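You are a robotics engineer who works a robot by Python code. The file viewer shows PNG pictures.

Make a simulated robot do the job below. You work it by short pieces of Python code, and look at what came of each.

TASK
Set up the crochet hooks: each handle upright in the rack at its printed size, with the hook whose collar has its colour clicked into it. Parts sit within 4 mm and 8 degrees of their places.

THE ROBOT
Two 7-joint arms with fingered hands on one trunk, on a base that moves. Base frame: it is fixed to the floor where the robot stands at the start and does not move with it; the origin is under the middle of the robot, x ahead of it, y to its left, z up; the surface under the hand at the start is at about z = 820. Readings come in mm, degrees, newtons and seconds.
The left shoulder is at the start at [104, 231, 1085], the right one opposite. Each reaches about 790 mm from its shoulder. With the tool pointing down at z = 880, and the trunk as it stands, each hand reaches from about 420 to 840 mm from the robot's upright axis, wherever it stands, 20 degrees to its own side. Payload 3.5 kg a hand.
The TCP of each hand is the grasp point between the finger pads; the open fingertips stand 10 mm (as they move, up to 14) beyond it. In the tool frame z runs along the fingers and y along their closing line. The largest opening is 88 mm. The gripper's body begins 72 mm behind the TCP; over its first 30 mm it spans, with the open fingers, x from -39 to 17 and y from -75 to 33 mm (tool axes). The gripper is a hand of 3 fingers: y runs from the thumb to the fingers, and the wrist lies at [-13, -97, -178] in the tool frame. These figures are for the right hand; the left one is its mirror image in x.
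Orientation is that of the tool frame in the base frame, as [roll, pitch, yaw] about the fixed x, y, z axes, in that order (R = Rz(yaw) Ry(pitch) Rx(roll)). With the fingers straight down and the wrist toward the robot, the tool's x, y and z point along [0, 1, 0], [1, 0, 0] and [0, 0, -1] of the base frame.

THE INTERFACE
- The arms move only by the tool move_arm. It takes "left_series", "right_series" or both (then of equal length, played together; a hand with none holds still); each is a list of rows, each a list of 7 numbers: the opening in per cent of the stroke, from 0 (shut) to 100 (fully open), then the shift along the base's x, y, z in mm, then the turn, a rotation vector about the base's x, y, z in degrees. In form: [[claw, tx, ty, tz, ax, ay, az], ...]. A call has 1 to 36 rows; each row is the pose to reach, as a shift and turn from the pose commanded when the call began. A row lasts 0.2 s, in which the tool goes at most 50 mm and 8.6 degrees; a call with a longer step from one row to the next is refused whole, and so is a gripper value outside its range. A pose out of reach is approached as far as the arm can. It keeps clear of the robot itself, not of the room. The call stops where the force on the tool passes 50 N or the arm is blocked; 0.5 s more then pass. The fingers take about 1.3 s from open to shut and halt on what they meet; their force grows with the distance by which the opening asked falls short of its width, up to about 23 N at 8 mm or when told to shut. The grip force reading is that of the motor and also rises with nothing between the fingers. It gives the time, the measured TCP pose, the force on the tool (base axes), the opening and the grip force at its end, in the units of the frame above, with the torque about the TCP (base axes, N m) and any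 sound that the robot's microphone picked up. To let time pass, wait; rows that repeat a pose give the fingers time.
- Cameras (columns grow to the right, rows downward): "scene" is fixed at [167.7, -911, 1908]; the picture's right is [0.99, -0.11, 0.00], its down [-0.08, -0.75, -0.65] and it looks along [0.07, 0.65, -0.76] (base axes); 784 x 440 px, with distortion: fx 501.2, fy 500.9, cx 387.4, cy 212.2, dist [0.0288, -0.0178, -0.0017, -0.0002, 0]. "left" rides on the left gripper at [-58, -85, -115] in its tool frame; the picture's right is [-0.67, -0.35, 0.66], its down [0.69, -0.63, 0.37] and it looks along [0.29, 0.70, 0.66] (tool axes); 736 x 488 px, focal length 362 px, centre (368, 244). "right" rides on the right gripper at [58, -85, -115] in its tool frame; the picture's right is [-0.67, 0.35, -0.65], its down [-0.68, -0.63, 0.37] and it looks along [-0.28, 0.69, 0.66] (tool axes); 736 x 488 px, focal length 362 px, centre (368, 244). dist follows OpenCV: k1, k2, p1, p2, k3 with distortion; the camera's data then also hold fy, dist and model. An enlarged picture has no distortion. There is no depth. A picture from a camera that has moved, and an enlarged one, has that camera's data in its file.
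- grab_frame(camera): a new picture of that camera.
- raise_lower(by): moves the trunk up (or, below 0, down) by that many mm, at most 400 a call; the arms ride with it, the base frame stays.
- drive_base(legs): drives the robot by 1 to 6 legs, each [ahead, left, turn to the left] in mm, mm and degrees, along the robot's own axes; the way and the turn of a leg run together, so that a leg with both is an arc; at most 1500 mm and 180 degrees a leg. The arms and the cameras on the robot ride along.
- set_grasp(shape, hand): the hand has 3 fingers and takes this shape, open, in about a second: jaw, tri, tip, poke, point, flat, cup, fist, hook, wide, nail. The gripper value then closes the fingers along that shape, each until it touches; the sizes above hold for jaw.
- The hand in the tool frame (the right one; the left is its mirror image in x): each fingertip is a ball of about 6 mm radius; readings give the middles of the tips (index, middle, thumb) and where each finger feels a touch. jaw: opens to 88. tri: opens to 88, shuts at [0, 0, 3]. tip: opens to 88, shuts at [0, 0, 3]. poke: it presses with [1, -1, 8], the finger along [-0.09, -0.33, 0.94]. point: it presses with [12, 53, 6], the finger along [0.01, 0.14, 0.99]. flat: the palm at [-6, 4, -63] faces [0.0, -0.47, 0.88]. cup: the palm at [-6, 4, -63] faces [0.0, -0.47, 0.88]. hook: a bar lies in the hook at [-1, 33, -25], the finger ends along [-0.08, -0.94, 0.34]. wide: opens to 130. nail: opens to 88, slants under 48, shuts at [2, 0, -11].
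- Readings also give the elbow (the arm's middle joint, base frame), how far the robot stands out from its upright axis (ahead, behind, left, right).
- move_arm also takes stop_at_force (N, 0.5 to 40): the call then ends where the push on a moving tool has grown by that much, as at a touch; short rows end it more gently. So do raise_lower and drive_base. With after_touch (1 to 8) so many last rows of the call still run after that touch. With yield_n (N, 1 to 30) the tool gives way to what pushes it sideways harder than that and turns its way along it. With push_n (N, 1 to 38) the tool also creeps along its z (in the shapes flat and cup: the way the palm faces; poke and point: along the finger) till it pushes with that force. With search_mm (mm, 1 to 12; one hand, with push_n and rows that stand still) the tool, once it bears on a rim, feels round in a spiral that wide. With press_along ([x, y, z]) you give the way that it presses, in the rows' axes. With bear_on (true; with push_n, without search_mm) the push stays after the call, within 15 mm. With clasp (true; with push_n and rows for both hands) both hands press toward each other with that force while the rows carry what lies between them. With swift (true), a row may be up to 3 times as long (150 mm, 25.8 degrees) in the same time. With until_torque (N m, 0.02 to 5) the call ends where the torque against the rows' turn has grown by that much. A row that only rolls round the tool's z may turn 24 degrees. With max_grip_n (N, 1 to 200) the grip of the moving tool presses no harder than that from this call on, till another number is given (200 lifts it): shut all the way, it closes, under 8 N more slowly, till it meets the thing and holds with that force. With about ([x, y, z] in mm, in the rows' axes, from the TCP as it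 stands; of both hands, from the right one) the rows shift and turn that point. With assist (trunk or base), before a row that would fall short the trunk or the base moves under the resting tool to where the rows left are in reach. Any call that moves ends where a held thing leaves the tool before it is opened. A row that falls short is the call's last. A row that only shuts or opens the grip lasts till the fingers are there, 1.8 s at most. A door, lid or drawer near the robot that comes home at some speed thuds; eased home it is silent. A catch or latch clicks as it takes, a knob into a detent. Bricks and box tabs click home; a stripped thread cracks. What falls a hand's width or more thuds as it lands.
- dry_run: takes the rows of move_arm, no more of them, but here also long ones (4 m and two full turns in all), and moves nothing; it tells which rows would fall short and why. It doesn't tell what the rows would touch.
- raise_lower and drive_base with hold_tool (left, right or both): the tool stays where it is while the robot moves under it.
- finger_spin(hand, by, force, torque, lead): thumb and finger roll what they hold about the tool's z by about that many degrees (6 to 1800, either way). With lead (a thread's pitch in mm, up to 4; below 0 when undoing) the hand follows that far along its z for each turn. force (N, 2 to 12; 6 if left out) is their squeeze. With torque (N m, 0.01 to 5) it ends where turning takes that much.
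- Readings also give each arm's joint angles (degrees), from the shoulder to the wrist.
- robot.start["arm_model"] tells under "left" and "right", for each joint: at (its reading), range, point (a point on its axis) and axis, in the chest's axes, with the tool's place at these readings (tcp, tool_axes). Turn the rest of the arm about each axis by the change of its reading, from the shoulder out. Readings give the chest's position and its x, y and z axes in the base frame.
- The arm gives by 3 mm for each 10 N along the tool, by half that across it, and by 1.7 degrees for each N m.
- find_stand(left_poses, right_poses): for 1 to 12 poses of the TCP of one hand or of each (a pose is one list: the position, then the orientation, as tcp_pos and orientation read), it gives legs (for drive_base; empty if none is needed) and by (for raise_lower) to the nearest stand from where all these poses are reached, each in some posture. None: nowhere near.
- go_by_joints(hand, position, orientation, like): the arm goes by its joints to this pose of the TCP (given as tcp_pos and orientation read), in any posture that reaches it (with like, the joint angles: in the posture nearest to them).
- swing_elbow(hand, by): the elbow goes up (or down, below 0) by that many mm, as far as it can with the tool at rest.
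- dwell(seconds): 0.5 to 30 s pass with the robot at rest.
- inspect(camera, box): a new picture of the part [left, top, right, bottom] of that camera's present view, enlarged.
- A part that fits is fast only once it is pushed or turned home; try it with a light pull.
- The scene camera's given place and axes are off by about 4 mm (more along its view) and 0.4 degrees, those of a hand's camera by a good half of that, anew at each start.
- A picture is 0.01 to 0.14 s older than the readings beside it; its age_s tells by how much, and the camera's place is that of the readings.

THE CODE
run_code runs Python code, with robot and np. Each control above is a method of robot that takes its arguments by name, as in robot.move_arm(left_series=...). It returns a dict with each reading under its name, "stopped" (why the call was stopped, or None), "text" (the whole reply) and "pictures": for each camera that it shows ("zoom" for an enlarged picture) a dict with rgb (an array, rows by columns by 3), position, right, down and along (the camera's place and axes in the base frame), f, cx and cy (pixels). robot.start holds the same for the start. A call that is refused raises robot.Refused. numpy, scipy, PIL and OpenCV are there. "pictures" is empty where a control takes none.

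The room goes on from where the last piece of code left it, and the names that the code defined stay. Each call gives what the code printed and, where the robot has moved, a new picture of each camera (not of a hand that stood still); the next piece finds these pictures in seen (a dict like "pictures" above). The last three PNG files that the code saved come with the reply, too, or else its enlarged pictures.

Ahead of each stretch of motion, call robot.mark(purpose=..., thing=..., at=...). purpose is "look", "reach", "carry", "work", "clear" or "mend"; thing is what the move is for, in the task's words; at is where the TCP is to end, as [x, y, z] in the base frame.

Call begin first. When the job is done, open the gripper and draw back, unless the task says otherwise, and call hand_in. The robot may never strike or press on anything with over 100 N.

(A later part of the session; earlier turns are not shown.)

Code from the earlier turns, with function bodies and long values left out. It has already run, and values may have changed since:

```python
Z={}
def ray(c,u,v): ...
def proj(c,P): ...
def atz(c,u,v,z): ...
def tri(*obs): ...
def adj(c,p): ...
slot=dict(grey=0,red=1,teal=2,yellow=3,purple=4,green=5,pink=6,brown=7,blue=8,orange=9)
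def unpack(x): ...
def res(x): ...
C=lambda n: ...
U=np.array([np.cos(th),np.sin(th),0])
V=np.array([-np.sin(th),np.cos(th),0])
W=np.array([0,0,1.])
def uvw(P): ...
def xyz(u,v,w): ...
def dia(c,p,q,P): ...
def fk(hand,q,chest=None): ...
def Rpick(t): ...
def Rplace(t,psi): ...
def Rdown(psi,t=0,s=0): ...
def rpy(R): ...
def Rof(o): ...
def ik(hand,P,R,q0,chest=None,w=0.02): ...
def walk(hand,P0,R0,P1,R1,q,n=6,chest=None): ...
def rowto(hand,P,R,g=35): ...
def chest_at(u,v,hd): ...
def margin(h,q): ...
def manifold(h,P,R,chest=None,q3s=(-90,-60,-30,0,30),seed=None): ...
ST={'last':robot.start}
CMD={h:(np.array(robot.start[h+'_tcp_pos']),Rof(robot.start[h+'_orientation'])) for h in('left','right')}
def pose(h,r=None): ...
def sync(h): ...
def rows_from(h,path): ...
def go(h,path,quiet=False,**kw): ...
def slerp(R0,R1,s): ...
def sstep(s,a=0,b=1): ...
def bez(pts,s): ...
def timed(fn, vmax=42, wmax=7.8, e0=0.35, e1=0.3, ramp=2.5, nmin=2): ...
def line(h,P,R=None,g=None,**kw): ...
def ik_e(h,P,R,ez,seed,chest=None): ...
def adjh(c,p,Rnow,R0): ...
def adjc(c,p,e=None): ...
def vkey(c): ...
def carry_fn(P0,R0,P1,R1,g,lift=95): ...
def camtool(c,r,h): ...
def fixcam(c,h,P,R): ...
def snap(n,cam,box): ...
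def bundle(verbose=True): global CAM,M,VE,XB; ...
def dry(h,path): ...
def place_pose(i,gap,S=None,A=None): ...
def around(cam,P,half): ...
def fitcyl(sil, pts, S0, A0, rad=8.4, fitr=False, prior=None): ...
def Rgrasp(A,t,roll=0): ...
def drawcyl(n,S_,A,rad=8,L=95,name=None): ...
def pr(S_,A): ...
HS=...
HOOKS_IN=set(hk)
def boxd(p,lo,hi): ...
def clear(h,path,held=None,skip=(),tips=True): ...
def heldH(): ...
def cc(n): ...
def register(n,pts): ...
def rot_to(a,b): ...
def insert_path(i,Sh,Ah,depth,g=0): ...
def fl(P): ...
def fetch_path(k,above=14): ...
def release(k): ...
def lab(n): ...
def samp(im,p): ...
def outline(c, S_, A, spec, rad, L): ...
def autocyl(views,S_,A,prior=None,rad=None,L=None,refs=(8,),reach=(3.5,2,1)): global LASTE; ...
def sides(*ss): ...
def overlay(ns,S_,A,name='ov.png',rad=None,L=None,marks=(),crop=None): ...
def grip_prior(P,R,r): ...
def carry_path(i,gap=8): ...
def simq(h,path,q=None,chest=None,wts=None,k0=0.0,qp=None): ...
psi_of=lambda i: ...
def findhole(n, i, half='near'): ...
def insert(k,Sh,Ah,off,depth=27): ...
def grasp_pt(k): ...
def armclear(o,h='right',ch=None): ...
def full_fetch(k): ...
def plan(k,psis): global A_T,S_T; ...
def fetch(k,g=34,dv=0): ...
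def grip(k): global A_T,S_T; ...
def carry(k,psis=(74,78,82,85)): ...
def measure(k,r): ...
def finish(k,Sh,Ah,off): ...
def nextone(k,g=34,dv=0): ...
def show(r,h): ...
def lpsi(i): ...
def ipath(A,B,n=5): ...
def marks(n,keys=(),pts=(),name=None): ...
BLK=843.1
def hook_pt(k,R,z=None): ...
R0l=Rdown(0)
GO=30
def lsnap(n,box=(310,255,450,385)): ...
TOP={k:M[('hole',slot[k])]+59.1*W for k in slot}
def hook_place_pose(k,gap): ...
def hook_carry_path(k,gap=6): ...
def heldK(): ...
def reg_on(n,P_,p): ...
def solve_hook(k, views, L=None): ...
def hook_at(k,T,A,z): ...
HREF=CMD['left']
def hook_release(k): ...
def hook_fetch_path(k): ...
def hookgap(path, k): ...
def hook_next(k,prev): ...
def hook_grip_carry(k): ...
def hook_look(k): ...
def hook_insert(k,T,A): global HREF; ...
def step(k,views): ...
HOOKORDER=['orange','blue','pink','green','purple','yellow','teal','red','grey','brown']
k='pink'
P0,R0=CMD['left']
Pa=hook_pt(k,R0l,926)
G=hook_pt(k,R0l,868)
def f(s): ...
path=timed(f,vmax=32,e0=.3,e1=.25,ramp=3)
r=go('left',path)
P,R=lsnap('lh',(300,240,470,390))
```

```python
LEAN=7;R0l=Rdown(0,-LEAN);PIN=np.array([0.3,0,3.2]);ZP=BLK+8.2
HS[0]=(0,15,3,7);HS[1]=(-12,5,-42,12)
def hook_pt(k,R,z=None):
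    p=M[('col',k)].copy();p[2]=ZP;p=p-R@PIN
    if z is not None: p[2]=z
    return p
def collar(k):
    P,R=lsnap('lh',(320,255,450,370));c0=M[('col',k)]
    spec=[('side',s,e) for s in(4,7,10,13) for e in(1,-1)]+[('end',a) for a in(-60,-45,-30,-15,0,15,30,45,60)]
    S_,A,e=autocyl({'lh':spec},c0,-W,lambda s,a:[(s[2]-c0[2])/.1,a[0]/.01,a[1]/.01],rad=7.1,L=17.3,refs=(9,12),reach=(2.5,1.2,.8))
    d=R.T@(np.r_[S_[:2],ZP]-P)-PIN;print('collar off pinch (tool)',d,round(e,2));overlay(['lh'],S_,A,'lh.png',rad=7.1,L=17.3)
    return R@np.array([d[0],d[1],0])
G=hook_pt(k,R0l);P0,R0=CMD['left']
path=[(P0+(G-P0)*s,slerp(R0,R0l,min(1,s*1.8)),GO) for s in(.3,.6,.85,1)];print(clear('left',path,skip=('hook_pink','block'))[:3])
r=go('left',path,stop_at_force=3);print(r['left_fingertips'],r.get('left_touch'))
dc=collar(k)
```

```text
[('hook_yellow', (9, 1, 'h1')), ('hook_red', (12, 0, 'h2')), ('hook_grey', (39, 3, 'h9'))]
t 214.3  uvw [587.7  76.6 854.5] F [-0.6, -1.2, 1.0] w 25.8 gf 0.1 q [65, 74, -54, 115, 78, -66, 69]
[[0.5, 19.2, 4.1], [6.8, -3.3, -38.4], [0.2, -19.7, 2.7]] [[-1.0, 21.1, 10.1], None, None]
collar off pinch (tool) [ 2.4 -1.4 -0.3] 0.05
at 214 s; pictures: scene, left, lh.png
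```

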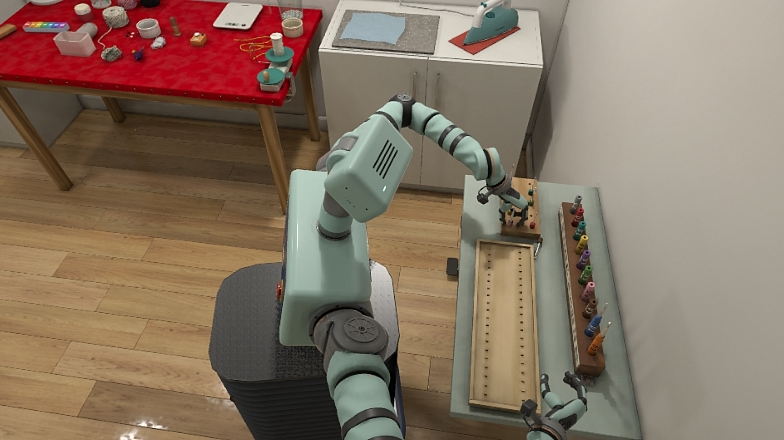

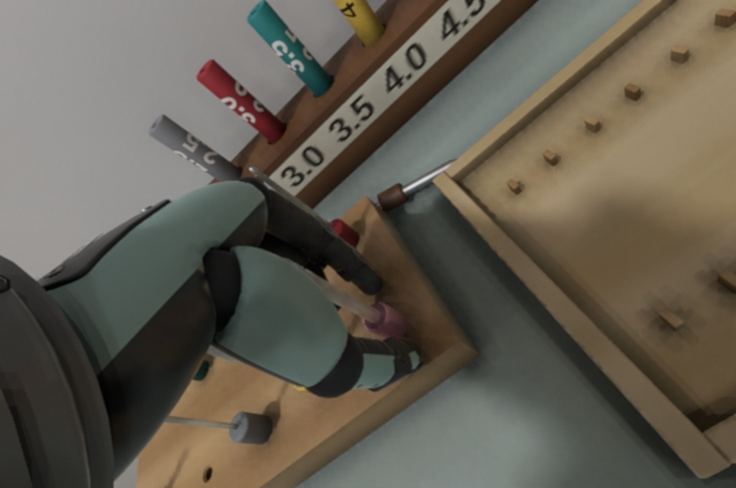

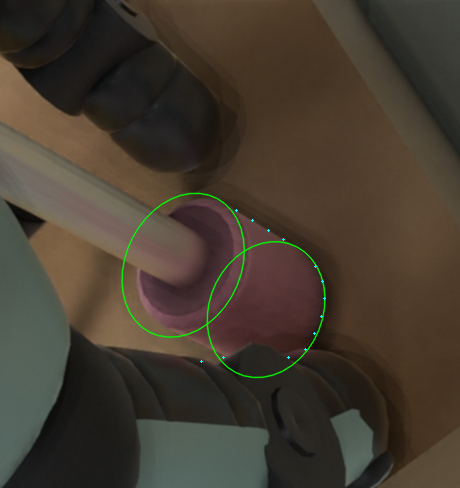

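```python
BLK=844.3;ZP=BLK+7.9
def collar(k,shot=True):
    if shot: lsnap('lh',(320,255,450,370))
    P,R=Z['lh']['tool'];c0=M[('col',k)].copy();c0[2]=BLK+16
    spec=[('side',s,e) for s in(2,3.5,5,6.5) for e in(1,-1)]+[('end',a) for a in(-45,-30,-15,0,15,30,45)]
    S_,A,e=autocyl({'lh':spec},c0,-W,lambda s,a:[(s[2]-c0[2])/.1,a[0]/.01,a[1]/.01],rad=6.5,L=17.3,refs=(9,12),reach=(2.5,1.2,.8))
    d=R.T@(np.r_[S_[:2],ZP]-P)-PIN;print('collar off pinch (tool)',d,round(e,2));overlay(['lh'],S_,A,'lh.png',rad=6.5,L=17.3)
    return R@np.array([d[0],d[1],0])
dc=collar(k,False)
```

```text
collar off pinch (tool) [ 1.1 -2.4 -1. ] 0.08
at 214 s; pictures: lh.png
```

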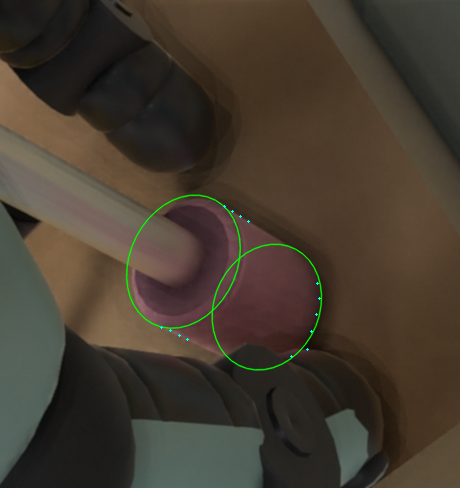

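```python
def hook_grip(k,dc,dz=0):
    P0,R0=CMD['left'];G=P0+dc*[1,1,0]+dz*W
    r=go('left',[(G,R0,GO-5)]+[(G,R0,0)]*4,max_grip_n=8);print(r['left_fingertips'],r.get('left_touch'))
    lsnap('lg',(320,255,450,370));return r
r=hook_grip(k,0.9*dc,0.7)
```

```text
t 216.1  uvw [585.3  78.2 852.7] F [0.5, 0.9, 1.4] w 14.1 gf 7.9 q [64, 74, -54, 116, 78, -66, 69]
[[-1.4, 10.3, 1.6], [7.1, -2.9, -48.0], [-0.1, -11.3, 2.2]] [[-0.6, 5.7, 2.3], None, [0.1, -5.6, 2.0]]
at 216 s; pictures: scene, left, 274_zoom.png
```

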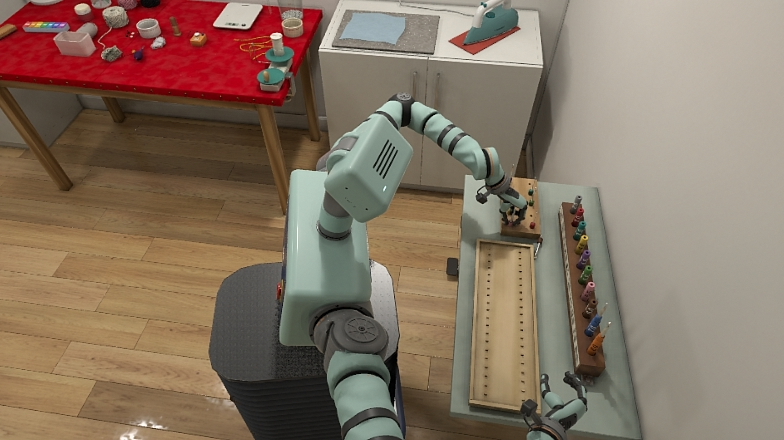

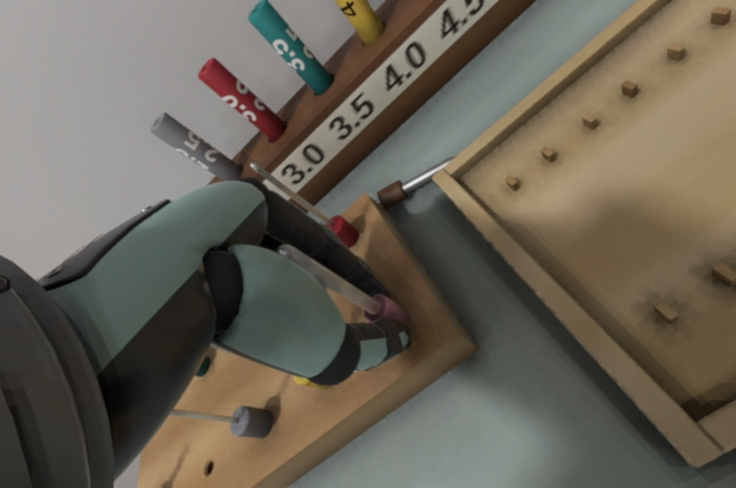

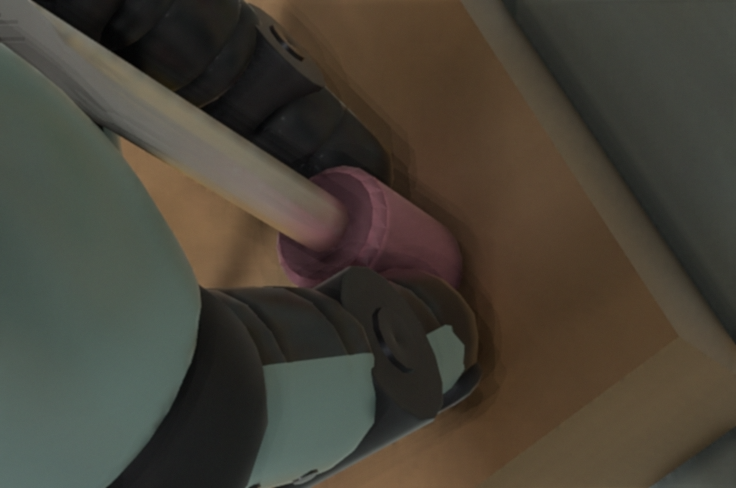

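```python
AX_T=np.array([np.sin(np.radians(LEAN)),0,np.cos(np.radians(LEAN))]);CB_T=np.array([-.3,0,0])+9.0*AX_T;STEM=13.0
def hook_place_pose(k,gap):
    R=Rdown(lpsi(slot[k]),-LEAN);R=rot_to(R@AX_T,-W)@R
    return TOP[k]+gap*W-R@(CB_T+STEM*AX_T),R
def hook_carry(k):
    HOOKS_IN.discard(k);path=hook_carry_path(k);o=simq('left',path);d=dry('left',path+[(path[-1][0]-22*W,path[-1][1],0)]);cl=clear('left',path[3:],heldK(),skip=('hd_'+k,))
    print('carry',len(path),np.round(o[-1]),round(min(margin('left',q[:7]) for q in o)),cl[:3],d)
    assert d=='every row is in reach' and cl[0][1][0]>4
    robot.mark(purpose='carry',thing=k+' hook',at=fl(TOP[k]+10*W))
    r=go('left',path);assert not r['stopped'];print(r['left_fingertips'],r.get('left_touch'));hook_look(k)
hook_carry('pink')
```

```text
carry 15 [  97.   27.  -58.   66.   91.  -78.   53.  442.   80. 1079.] 27 [('hook_red', (16, 0, 'h2')), ('hook_yellow', (16, 0, 'h1')), ('hd_green', (21, 9, 'obj'))] every row is in reach
t 220.2  uvw [ 754.6 -147.5  955.9] F [-0.3, -0.1, -0.2] w 14.4 gf 7.8 q [97, 28, -58, 66, 91, -78, 54]
[[-1.4, 10.3, 1.6], [7.0, -2.2, -48.8], [-1.1, -10.4, 1.0]] [[-1.6, 6.7, 1.6], None, [-0.5, -6.8, 1.9]]
lk [[399.0, 383.0], [357.0, 358.0], [-35.0, 134.0]]
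rk [[442.0, 362.0], [427.0, 334.0], [261.0, 94.0]]
at 220 s; pictures: scene, left, lk.png, rk.png
```

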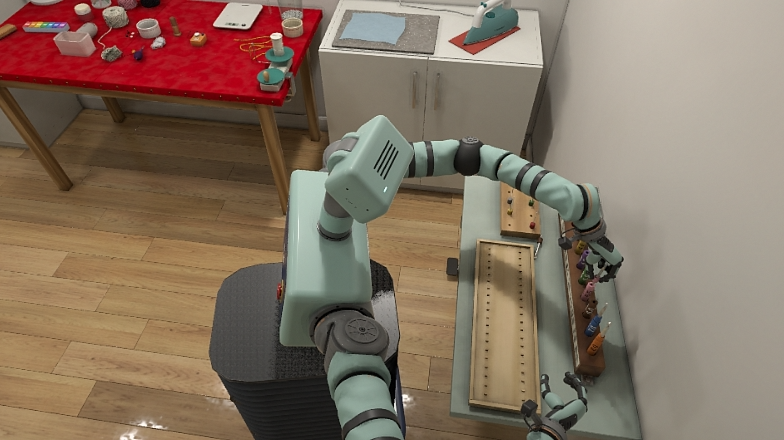

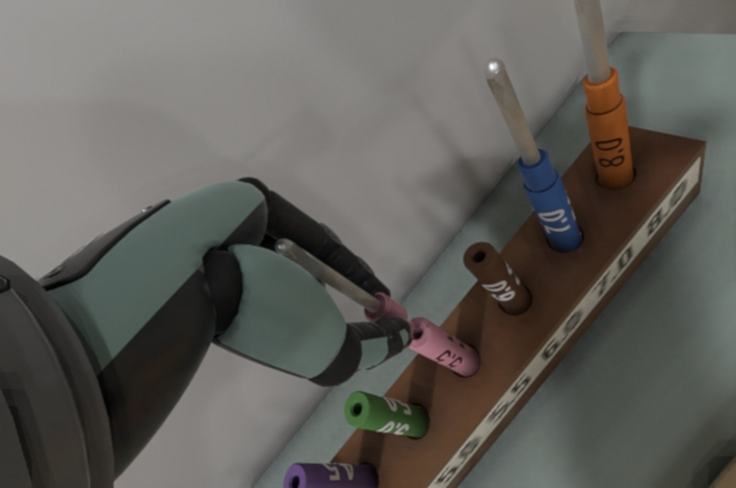

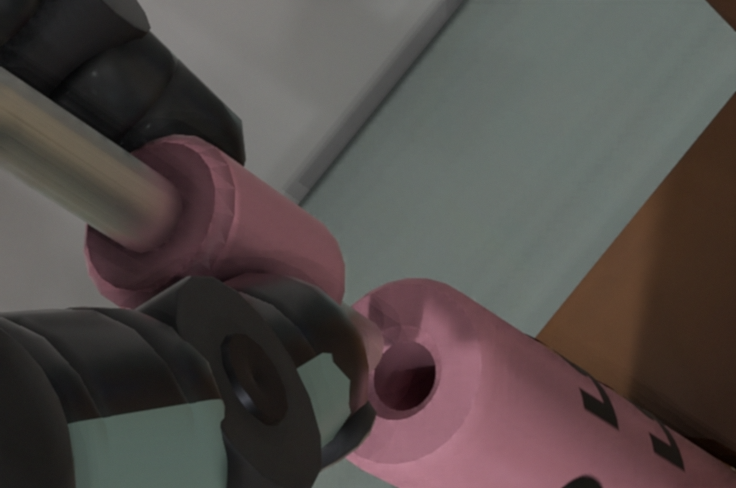

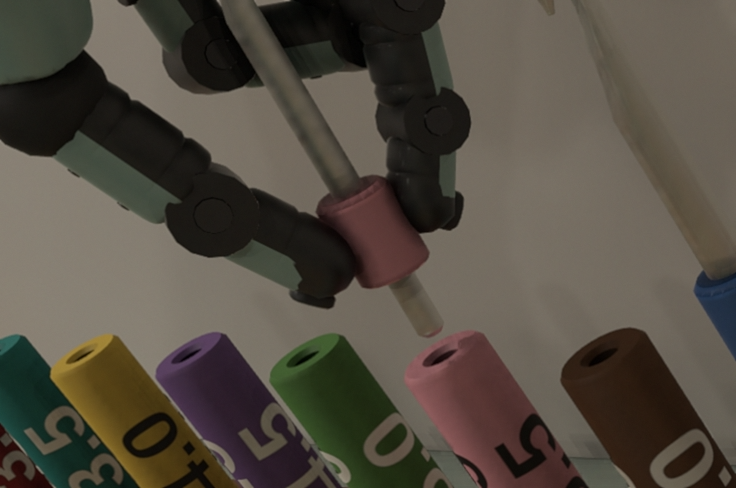

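```python
def hook_insert(k,T,A):
    global HREF
    HREF=CMD['left'];gap=(T-TOP[k])[2]
    assert np.linalg.norm((T-TOP[k])[:2])<6 and 1.5<gap<12
    robot.mark(purpose='work',thing=k+' hook',at=fl(hook_at(k,T,A,-13)[0]))
    path=[hook_at(k,T,A,z) for z in(min(gap-1,4),2,-1,-4.5,-8,-11,-13.2,-14.8)]
    r=go('left',path,stop_at_force=8);print(r.get('left_touch'),'tip depth',round((pose('left')[0]-hook_at(k,T,A,0)[0])[2],1))
    return 'snap' in r['text'] or 'click' in r['text']
def hook_fetch_path(k):
    P0,R0=CMD['left'];G=hook_pt(k,R0l)+0.6*W;Pa=np.r_[G[:2],926];x=R0[:,0].copy();x[2]=0
    def f(s):
        if s<.8: t=s/.8;P=bez([P0,P0+40*W+14*x,P0+52*W+80*x,np.r_[Pa[:2],1000],Pa],t)
        else: t=1;P=Pa+(G-Pa)*(s-.8)/.2
        return P,slerp(R0,R0l,sstep(t,.15,.85)),GO
    return timed(f,vmax=40,e0=.25,e1=.15,ramp=3.5)
def hookgap(path,k):
    w=1e9;q=uvw(TOP[k])
    for a,b in zip(path,path[1:]):
        for s in(0,.33,.66):
            P=a[0]+(b[0]-a[0])*s;R=a[1]
            for c in[(0,19,3,7),(0,-19,3,7),(0,30,-25,11),(0,-27,-20,10),(0,-32,-45,16)]:
                w=min(w,boxd(uvw(P+R@np.array(c[:3])),(q[0],q[1],q[2]),(q[0],q[1],q[2]+68))-4-c[3])
    return round(w)
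def hook_next(k,prev):
    path=hook_fetch_path(k);o=simq('left',path);d=dry('left',path)
    cl=clear('left',path[1:],skip=('hook_'+k,'hd_'+prev,'block'));hg=hookgap([CMD['left']+(0,)]+path[:8],prev)
    print('fetch',k,len(path),np.round(o[-1]),round(min(margin('left',q[:7]) for q in o)),cl[:3],'own',hg,d)
    assert d=='every row is in reach' and cl[0][1][0]>2 and hg>3
    robot.mark(purpose='reach',thing=k+' hook',at=fl(path[-1][0]))
    r=go('left',path);print(r['left_fingertips'],r.get('left_touch'));assert not r['stopped'] and np.linalg.norm(r['left_force'])<4
    return collar(k)
def step(k,views):
    T,A=solve_hook(k,views)
    if not hook_insert(k,T,A): print('NO SNAP');hook_look(k);return
    hook_release(k);j=HOOKORDER.index(k)+1
    if HOOKORDER[j]!='brown': return hook_next(HOOKORDER[j],k)
dc=step('pink',{'lk':((400,374),(359,343),[(20,128),(143,217)]),'rk':((440,357),(430,330),[(268,60),(329,160)])})
```

```text
lk reg [-0.4  0.6 -0.1]; rk reg [-0.3 -0.2 -0.9]; 
tip-socket [ 1.5 -0.   4.9] axis [ -4.1   0.3 -57.2] tip in tool [ 2.5  0.7 22.6] axis in tool [11.  -6.5 99.2] res [-0.   0.6 -0.   1.1 -1.6  0.2 -0.1  0.1 -0.1  0.2]
t 222.3  uvw [ 751.7 -147.6  936.1] F [0.6, 0.9, 3.0] w 14.1 gf 8.4 q [93, 30, -59, 73, 83, -74, 56]
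    ['heard: snap']
[[-1.3, 6.4, 1.6], None, [-2.0, -5.6, 0.5]] tip depth -15.3
t 223.0  uvw [ 751.7 -147.4  936.5] F [0.1, 0.1, 0.2] w 14.3 gf 0.0 q [93, 30, -59, 73, 83, -74, 56]
fetch green 15 [  65.   69.  -49.   92.   90.  -62.   43.  271.  269. 1035.] 51 [('hook_grey', (8, 12, 'h7')), ('hook_teal', (9, 12, 'h1')), ('hd_green', (28, 0, 'h5'))] own 5 every row is in reach
t 227.4  uvw [647.2 160.9 856.1] F [0.2, -0.2, -0.2] w 27.2 gf 0.1 q [65, 69, -49, 92, 90, -62, 42]
[[0.0, 19.5, 2.4], [7.0, -2.7, -40.3], [0.1, -20.5, 2.7]] None
collar off pinch (tool) [ 0.9 -1.8  0.5] 0.13
at 227 s; pictures: scene, left, lh.png
```

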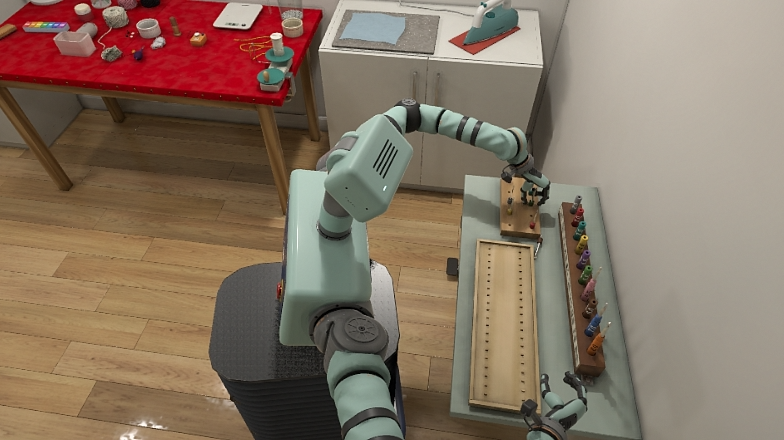

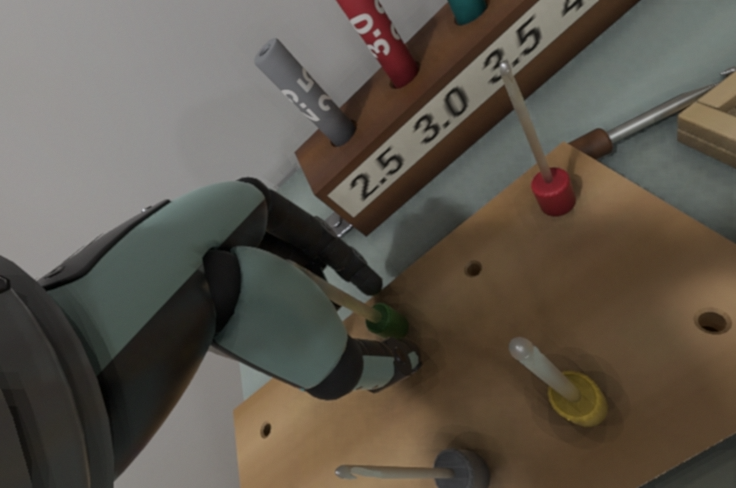

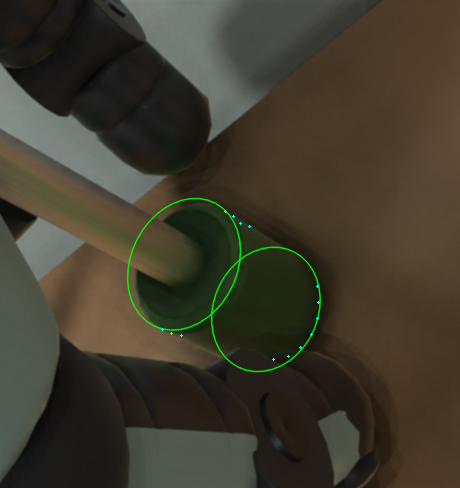

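```python
HOFF=0.8*V-1.7*U
def hook_pt(k,R,z=None):
    p=M[('col',k)]+HOFF;p[2]=ZP-0.4;p=p-R@PIN
    if z is not None: p[2]=z
    return p
def pick_carry(k,dc,dz=0):
    r=hook_grip(k,0.9*dc,dz);t=r.get('left_touch')
    assert r['left_grasp_force']>5 and t and t[0] and t[2] and r['left_grip_width']>9 and abs(t[0][0]+t[2][0])/2<2.2,'poor pinch'
    hook_carry(k)
AX_T=np.array([.115,-.04,.99]);AX_T/=np.linalg.norm(AX_T);CB_T=np.array([2.5,.4,23.4])-STEM*AX_T
pick_carry('green',dc,-0.4)
```

```text
t 229.5  uvw [646.7 161.3 854.3] F [0.0, -0.7, -0.6] w 7.9 gf 7.6 q [65, 70, -49, 92, 90, -62, 42]
[[-1.0, 8.8, 3.1], [7.7, -2.4, -45.9], [-0.1, -11.0, 2.4]] [[-0.6, 5.6, 3.4], None, [-0.5, -6.8, 3.4]]
Traceback (most recent call last):
  File "code80", line 12, in <module>
    pick_carry('green',dc,-0.4)
    ~~~~~~~~~~^^^^^^^^^^^^^^^^^
  File "code80", line 9, in pick_carry
    assert r['left_grasp_force']>5 and t and t[0] and t[2] and r['left_grip_width']>9 and abs(t[0][0]+t[2][0])/2<2.2,'poor pinch'
           ^^^^^^^^^^^^^^^^^^^^^^^^^^^^^^^^^^^^^^^^^^^^^^^^^^^^^^^^^^^^^^^^^^^^^^^^^^^^^^^^^^^^^^^^^^^^^^^^^^^^^^^^^
AssertionError: poor pinch
at 230 s; pictures: scene, left, 288_zoom.png
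```

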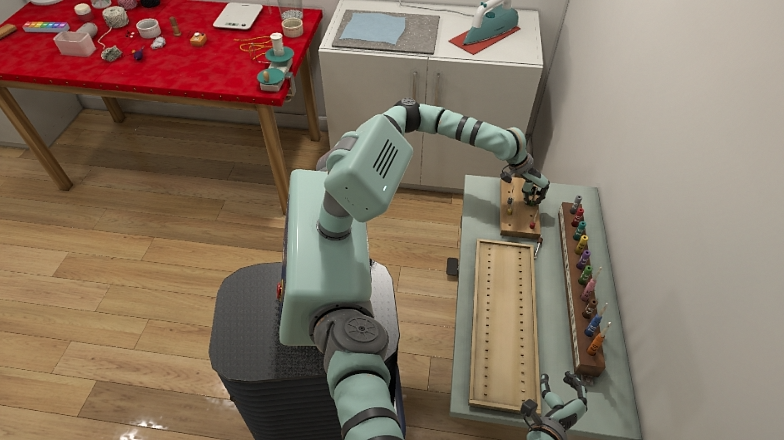

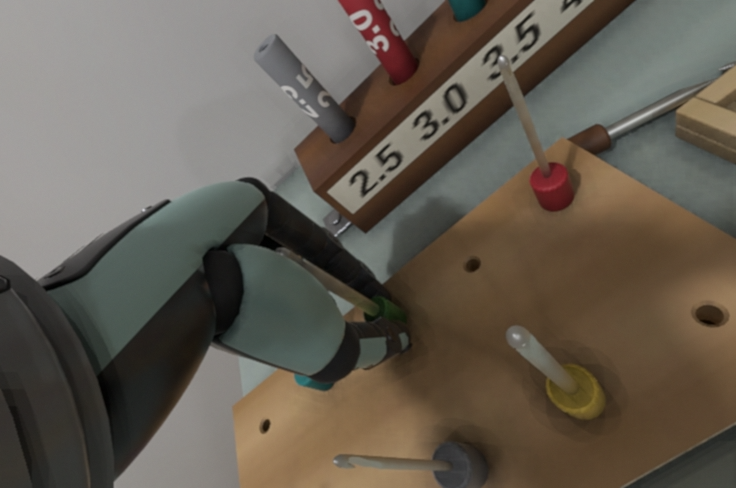

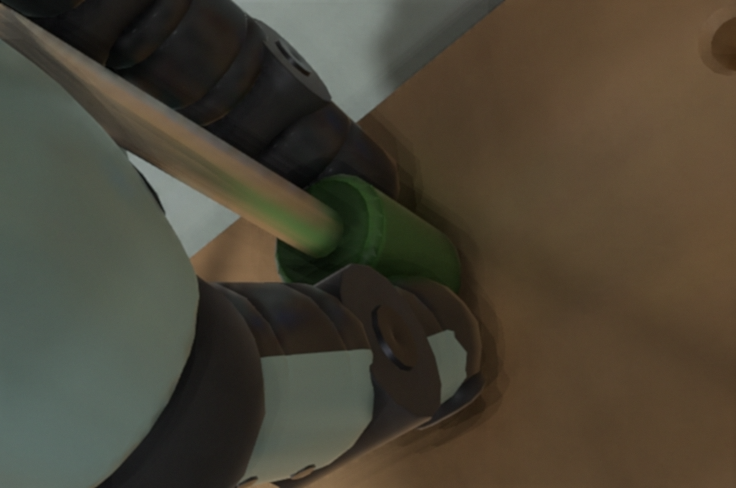

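```python
def pick_carry(k,dc,dz=0):
    r=hook_grip(k,0.9*dc,dz);t=r.get('left_touch');ft=r['left_fingertips']
    assert r['left_grasp_force']>5 and t and t[0] and t[2] and ft[0][1]-ft[2][1]>17.5 and abs(t[0][0]+t[2][0]-ft[0][0]-ft[2][0])/2<1.6,'poor pinch'
    hook_carry(k)
hook_carry('green')
```

```text
carry 15 [  94.   34.  -57.   72.   89.  -76.   54.  428.  117. 1074.] 51 [('hook_teal', (17, 0, 'h1')), ('hook_grey', (18, 0, 'h7')), ('hd_purple', (19, 9, 'obj'))] every row is in reach
t 233.6  uvw [ 753.1 -101.5  958.1] F [-0.2, 0.0, -0.1] w 8.9 gf 8.4 q [94, 34, -56, 73, 89, -77, 55]
[[-1.0, 8.8, 3.1], [7.3, -3.3, -48.0], [-0.1, -11.0, 2.4]] [[-0.5, 6.2, 3.5], None, [-1.1, -6.4, 2.2]]
lk [[408.0, 387.0], [363.0, 358.0], [-35.0, 116.0]]
rk [[441.0, 352.0], [425.0, 325.0], [262.0, 103.0]]
at 234 s; pictures: scene, left, lk.png, rk.png
```

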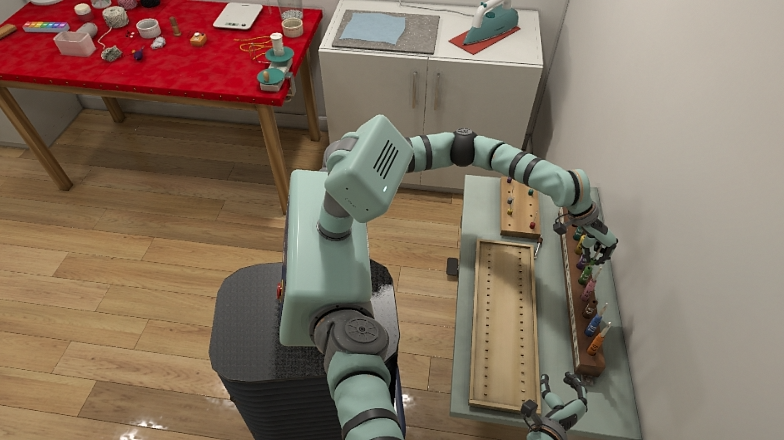

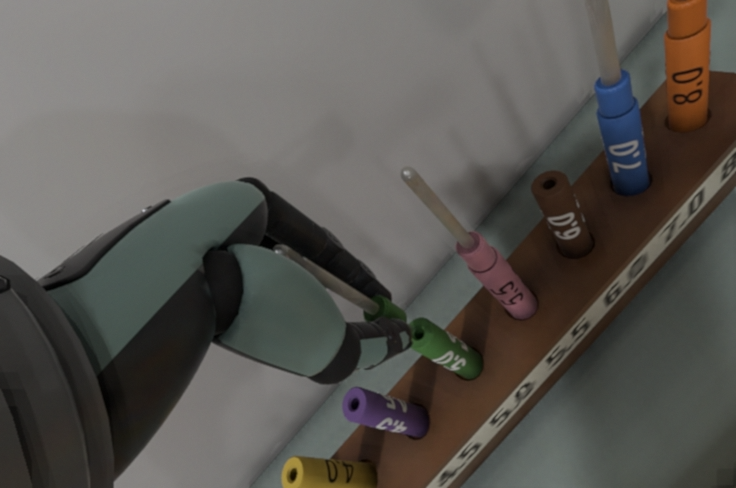

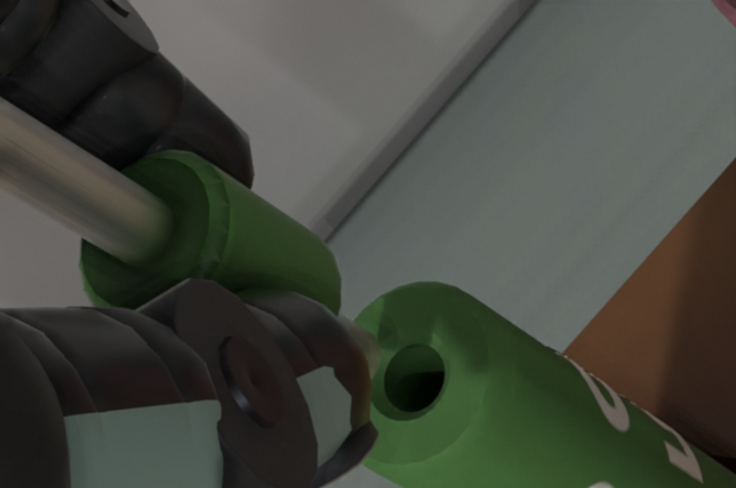

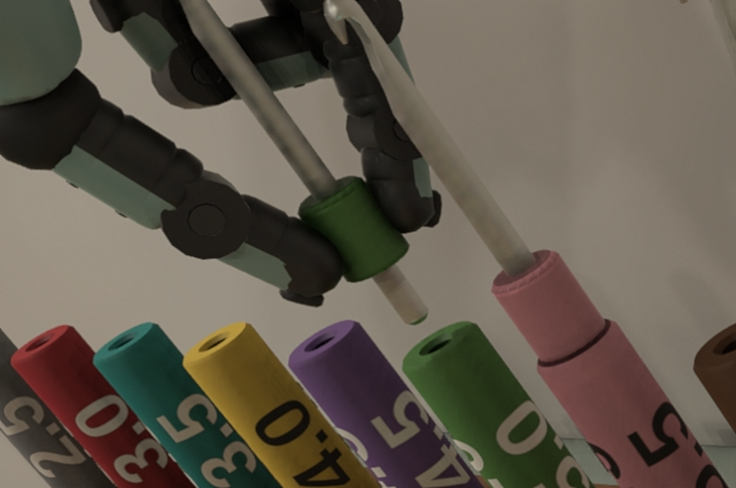

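```python
import os
def cycle(k,views):
    dc=step(k,views)
    if dc is None: return
    nk=HOOKORDER[HOOKORDER.index(k)+1];assert np.linalg.norm(dc)<3.5
    pick_carry(nk,dc);os.remove('lh.png')
cycle('green',{'lk':((410,376),(355,352),[(20,155),(140,230)]),'rk':((436,345),(416,317),[(231,60),(308,170)])})
```

```text
lk reg [-0.4  0.7 -0.1]; rk reg [-0.2 -0.4 -1.6]; 
tip-socket [0.7 0.9 6.4] axis [ -0.8  -0.6 -57.3] tip in tool [ 3.3  0.1 22.9] axis in tool [10.2 -4.8 99.4] res [-0.5  0.5 -0.4  0.4 -0.6  0.4 -0.2  0.5  0.5 -0.8]
t 235.6  uvw [ 750.9 -103.3  938.7] F [0.4, -0.4, 5.7] w 9.5 gf 8.5 q [92, 34, -57, 74, 85, -75, 55]
    ['heard: snap']
[[-0.9, 6.2, 2.9], None, [-1.2, -7.6, 1.6]] tip depth -12.9
t 236.3  uvw [ 753.5 -102.6  935.9] F [-0.2, 0.7, -0.5] w 10.0 gf 0.0 q [92, 34, -57, 74, 85, -75, 55]
fetch purple 16 [  53.   82.  -42.   93.  102.  -55.   25.  202.  293. 1057.] 50 [('hd_purple', (29, 0, 'h5')), ('hook_teal', (39, 12, 'h2')), ('hd_yellow', (40, 2, 'h0'))] own 6 every row is in reach
t 240.8  uvw [585.4 244.5 854.3] F [-0.2, 0.8, 0.1] w 26.5 gf 0.1 q [53, 83, -43, 94, 102, -55, 26]
[[-0.5, 19.9, 3.6], [7.9, -2.4, -39.6], [0.1, -19.4, 2.2]] None
collar off pinch (tool) [ 1.   1.  -0.6] 0.08
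t 242.9  uvw [586.2 245.  855.5] F [0.2, 0.3, -0.1] w 7.7 gf 7.7 q [54, 83, -43, 93, 102, -55, 26]
[[-0.8, 8.5, 4.0], [8.2, -3.0, -45.6], [-0.2, -12.2, 2.5]] [[-1.3, 4.4, 3.3], None, [-0.3, -7.1, 1.7]]
carry 16 [  92.   39.  -56.   74.   90.  -77.   53.  416.  143. 1070.] 50 [('hd_yellow', (19, 10, 'obj')), ('block', (25, 0, 'obj')), ('hd_green', (30, 12, 'h0'))] every row is in reach
t 246.7  uvw [753.5 -54.9 956.7] F [0.5, 0.2, -0.9] w 7.6 gf 7.8 q [92, 39, -55, 74, 90, -77, 53]
[[-1.4, 8.4, 2.9], [7.8, -2.6, -48.6], [-0.2, -12.2, 2.5]] [[-0.7, 5.8, 3.2], None, [0.5, -7.8, 2.1]]
lk [[404.0, 387.0], [360.0, 360.0], [-37.0, 120.0]]
rk [[444.0, 349.0], [432.0, 325.0], [272.0, 119.0]]
at 247 s; pictures: scene, left, lk.png, rk.png
```

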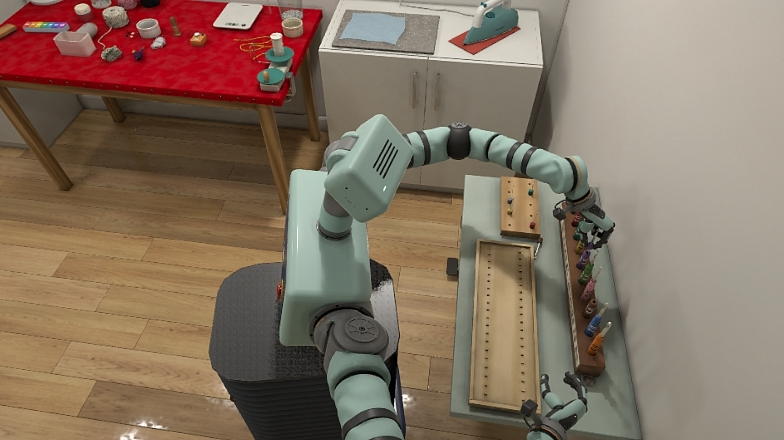

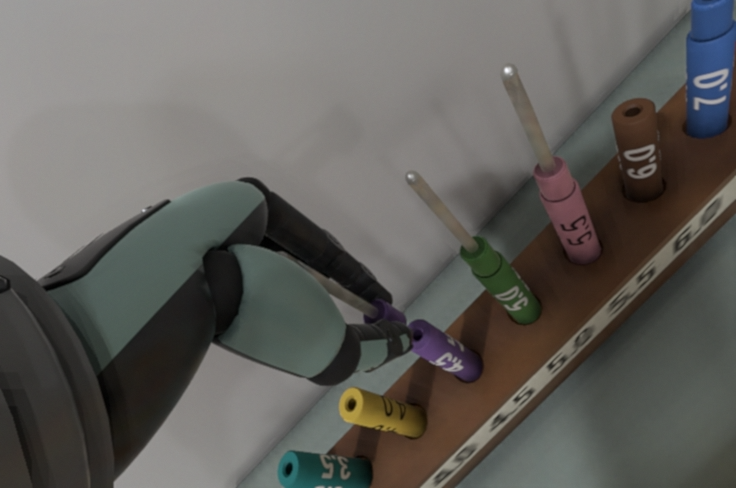

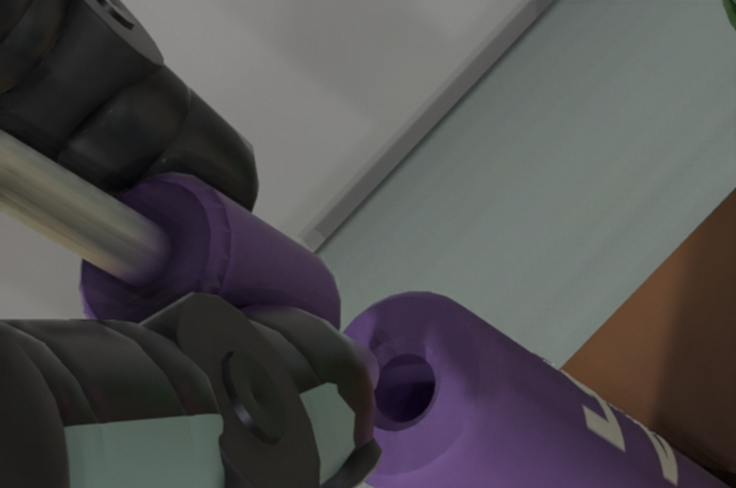

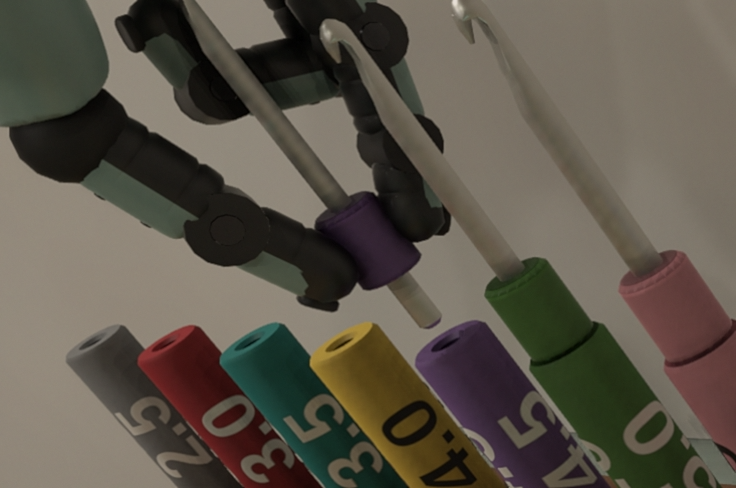

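```python
cycle('purple',{'lk':((400,387),(354,370),[(20,181),(140,252)]),'rk':((446,342),(429,320),[(231,70),(318,180)])})
```

```text
lk reg [-0.2 -0.2 -0.1]; rk reg [-1.1  0.1 -0.9]; 
tip-socket [0.5 1.  5.3] axis [  0.4  -0.8 -57.3] tip in tool [ 3.1 -0.3 23.3] axis in tool [10.5 -3.  99.4] res [-0.2  0.2 -0.1  0.3 -0.5  0.2 -0.1  0.2  0.1 -0.1]
t 248.7  uvw [752.5 -58.3 939.8] F [1.0, 0.0, 4.7] w 8.8 gf 8.3 q [90, 38, -56, 74, 87, -76, 53]
    ['heard: snap']
[[-0.6, 5.4, 3.6], None, [-0.9, -7.0, 1.9]] tip depth -12.9
t 249.3  uvw [753.2 -58.3 937. ] F [-0.6, -0.5, 0.1] w 11.5 gf 0.0 q [90, 38, -56, 74, 87, -76, 53]
fetch yellow 13 [  60.   77.  -50.  111.   82.  -62.   58.  232.  284. 1051.] 32 [('hook_grey', (8, 10, 'h1')), ('hd_yellow', (32, 0, 'h5')), ('hook_red', (39, 9, 'h2'))] own 7 every row is in reach
t 252.7  uvw [586.  120.1 854.6] F [0.5, 0.1, -1.0] w 24.0 gf 0.1 q [62, 78, -51, 112, 83, -62, 59]
[[-0.1, 18.4, 4.4], [8.2, -4.4, -39.3], [-0.3, -20.2, 2.6]] None
collar off pinch (tool) [ 0.8 -0.1 -0.4] 0.14
t 254.8  uvw [585.9 119.9 855.6] F [-0.3, 0.4, -0.2] w 8.4 gf 7.7 q [61, 78, -51, 112, 83, -61, 59]
[[-0.5, 10.1, 2.8], [6.5, -2.3, -47.6], [0.9, -10.5, 3.3]] [[-1.0, 6.2, 2.6], None, [-0.5, -6.0, 3.2]]
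carry 13 [  90.   44.  -55.   74.   91.  -76.   50.  402.  165. 1071.] 31 [('hook_grey', (16, 0, 'h1')), ('hd_teal', (24, 7, 'obj')), ('block', (25, 0, 'obj'))] every row is in reach
t 258.5  uvw [753.6 -11.1 957. ] F [0.0, 0.5, -1.0] w 9.2 gf 7.6 q [90, 44, -54, 75, 91, -77, 51]
[[-0.5, 10.1, 2.8], [6.5, -1.9, -49.5], [-0.4, -9.8, 2.2]] [[-0.7, 7.3, 2.9], None, [-0.4, -5.8, 1.8]]
lk [[399.0, 393.0], [362.0, 357.0], [-35.0, 115.0]]
rk [[443.0, 346.0], [432.0, 323.0], [278.0, 129.0]]
at 259 s; pictures: scene, left, lk.png, rk.png
```

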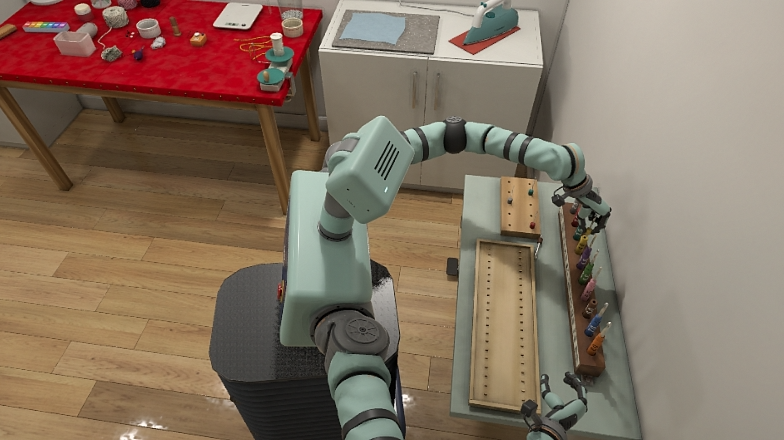

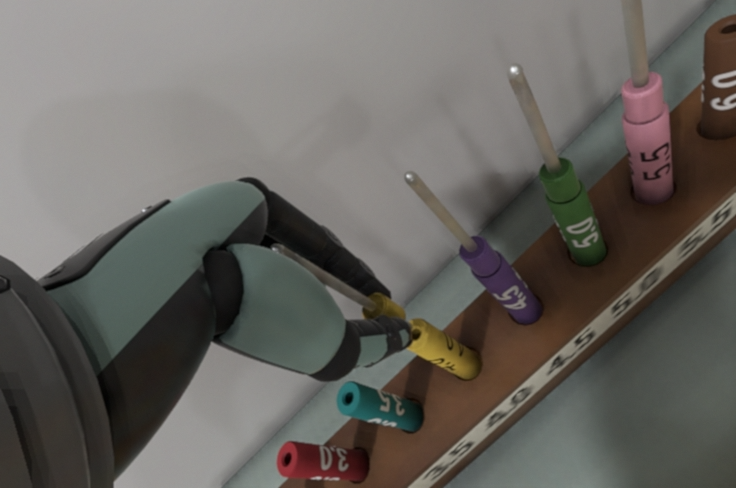

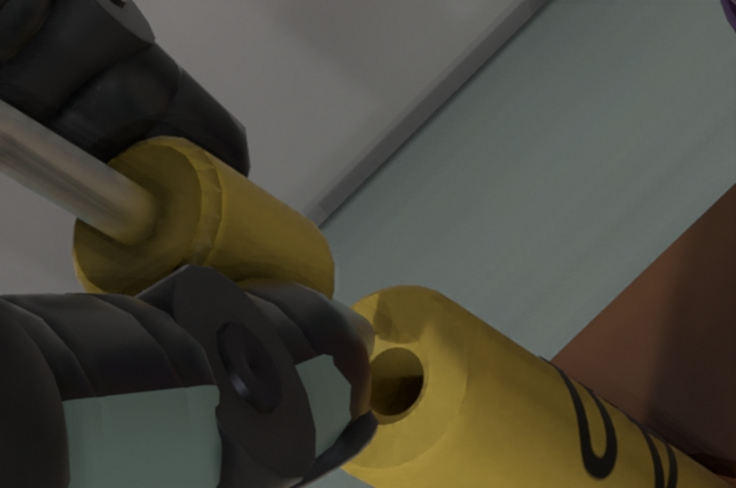

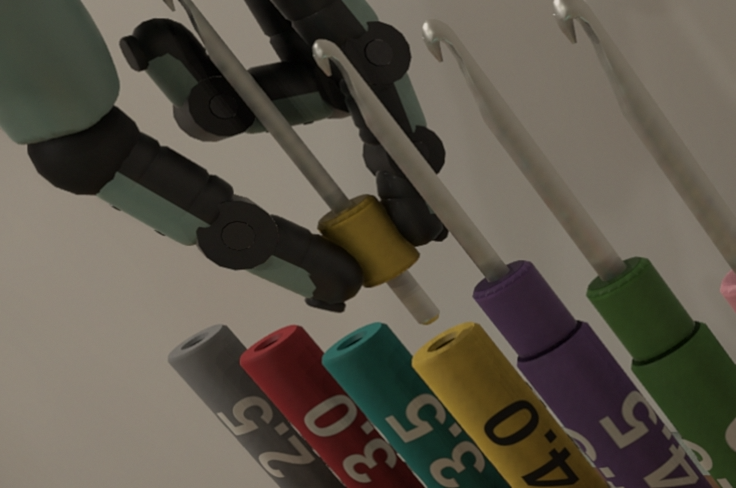

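```python
cycle('yellow',{'lk':((389,380),(349,337),[(20,146),(134,216)]),'rk':((442,343),(428,317),[(239,80),(319,180)])})
```

```text
lk reg [-1.1  0.1 -0.7]; rk reg [-0.2 -0.1 -0.5]; 
tip-socket [ 1.  -0.9  6.4] axis [ -0.5  -0.9 -57.3] tip in tool [ 2.1  0.4 22.5] axis in tool [ 9.7 -4.1 99.4] res [-0.3  0.3 -0.2  0.4 -0.5  0.3 -0.2  0.2  0.  -0. ]
t 260.4  uvw [750.1 -10.1 937.4] F [0.1, 0.0, 4.4] w 9.7 gf 8.1 q [88, 44, -55, 76, 88, -75, 52]
    ['heard: snap']
[[-0.5, 7.0, 3.1], None, [-0.9, -6.3, 1.9]] tip depth -14.2
t 261.1  uvw [751.8  -9.6 935.7] F [-0.8, -0.4, 0.9] w 11.2 gf 0.0 q [88, 44, -55, 76, 88, -75, 51]
fetch teal 13 [  63.   71.  -46.   86.   96.  -62.   32.  262.  272. 1034.] 57 [('hd_teal', (30, 0, 'h5')), ('hook_grey', (35, 11, 'h7')), ('hd_red', (44, 2, 'h0'))] own 6 every row is in reach
t 265.0  uvw [646.2 203.5 854.5] F [0.5, 0.0, 0.7] w 24.6 gf 0.1 q [62, 70, -46, 86, 95, -62, 33]
[[0.0, 18.2, 4.3], [7.0, -2.9, -39.0], [-0.3, -20.3, 1.9]] None
collar off pinch (tool) [ 0.9 -0.2 -0.5] 0.06
t 267.0  uvw [646.  204.9 854.9] F [0.4, -0.1, -1.4] w 7.9 gf 7.8 q [62, 70, -46, 86, 96, -62, 32]
[[-0.8, 7.7, 4.3], [7.4, -3.2, -46.0], [0.0, -12.0, 2.0]] [[-0.2, 5.0, 3.8], None, [-0.6, -8.2, 2.2]]
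carry 13 [  88.   47.  -53.   72.   92.  -76.   47.  389.  181. 1071.] 57 [('hd_red', (22, 7, 'obj')), ('block', (25, 0, 'obj')), ('hd_yellow', (32, 9, 'h0'))] every row is in reach
t 270.6  uvw [754.1  35.9 956.2] F [0.3, -0.5, 0.6] w 8.9 gf 8.4 q [89, 48, -54, 73, 93, -76, 48]
[[-1.3, 8.3, 3.2], [7.7, -1.7, -49.6], [-1.2, -12.2, 1.5]] [[-1.6, 4.9, 3.9], None, [-1.2, -8.1, 1.4]]
lk [[402.0, 388.0], [363.0, 355.0], [-35.0, 114.0]]
rk [[441.0, 338.0], [431.0, 316.0], [282.0, 134.0]]
at 271 s; pictures: scene, left, lk.png, rk.png
```

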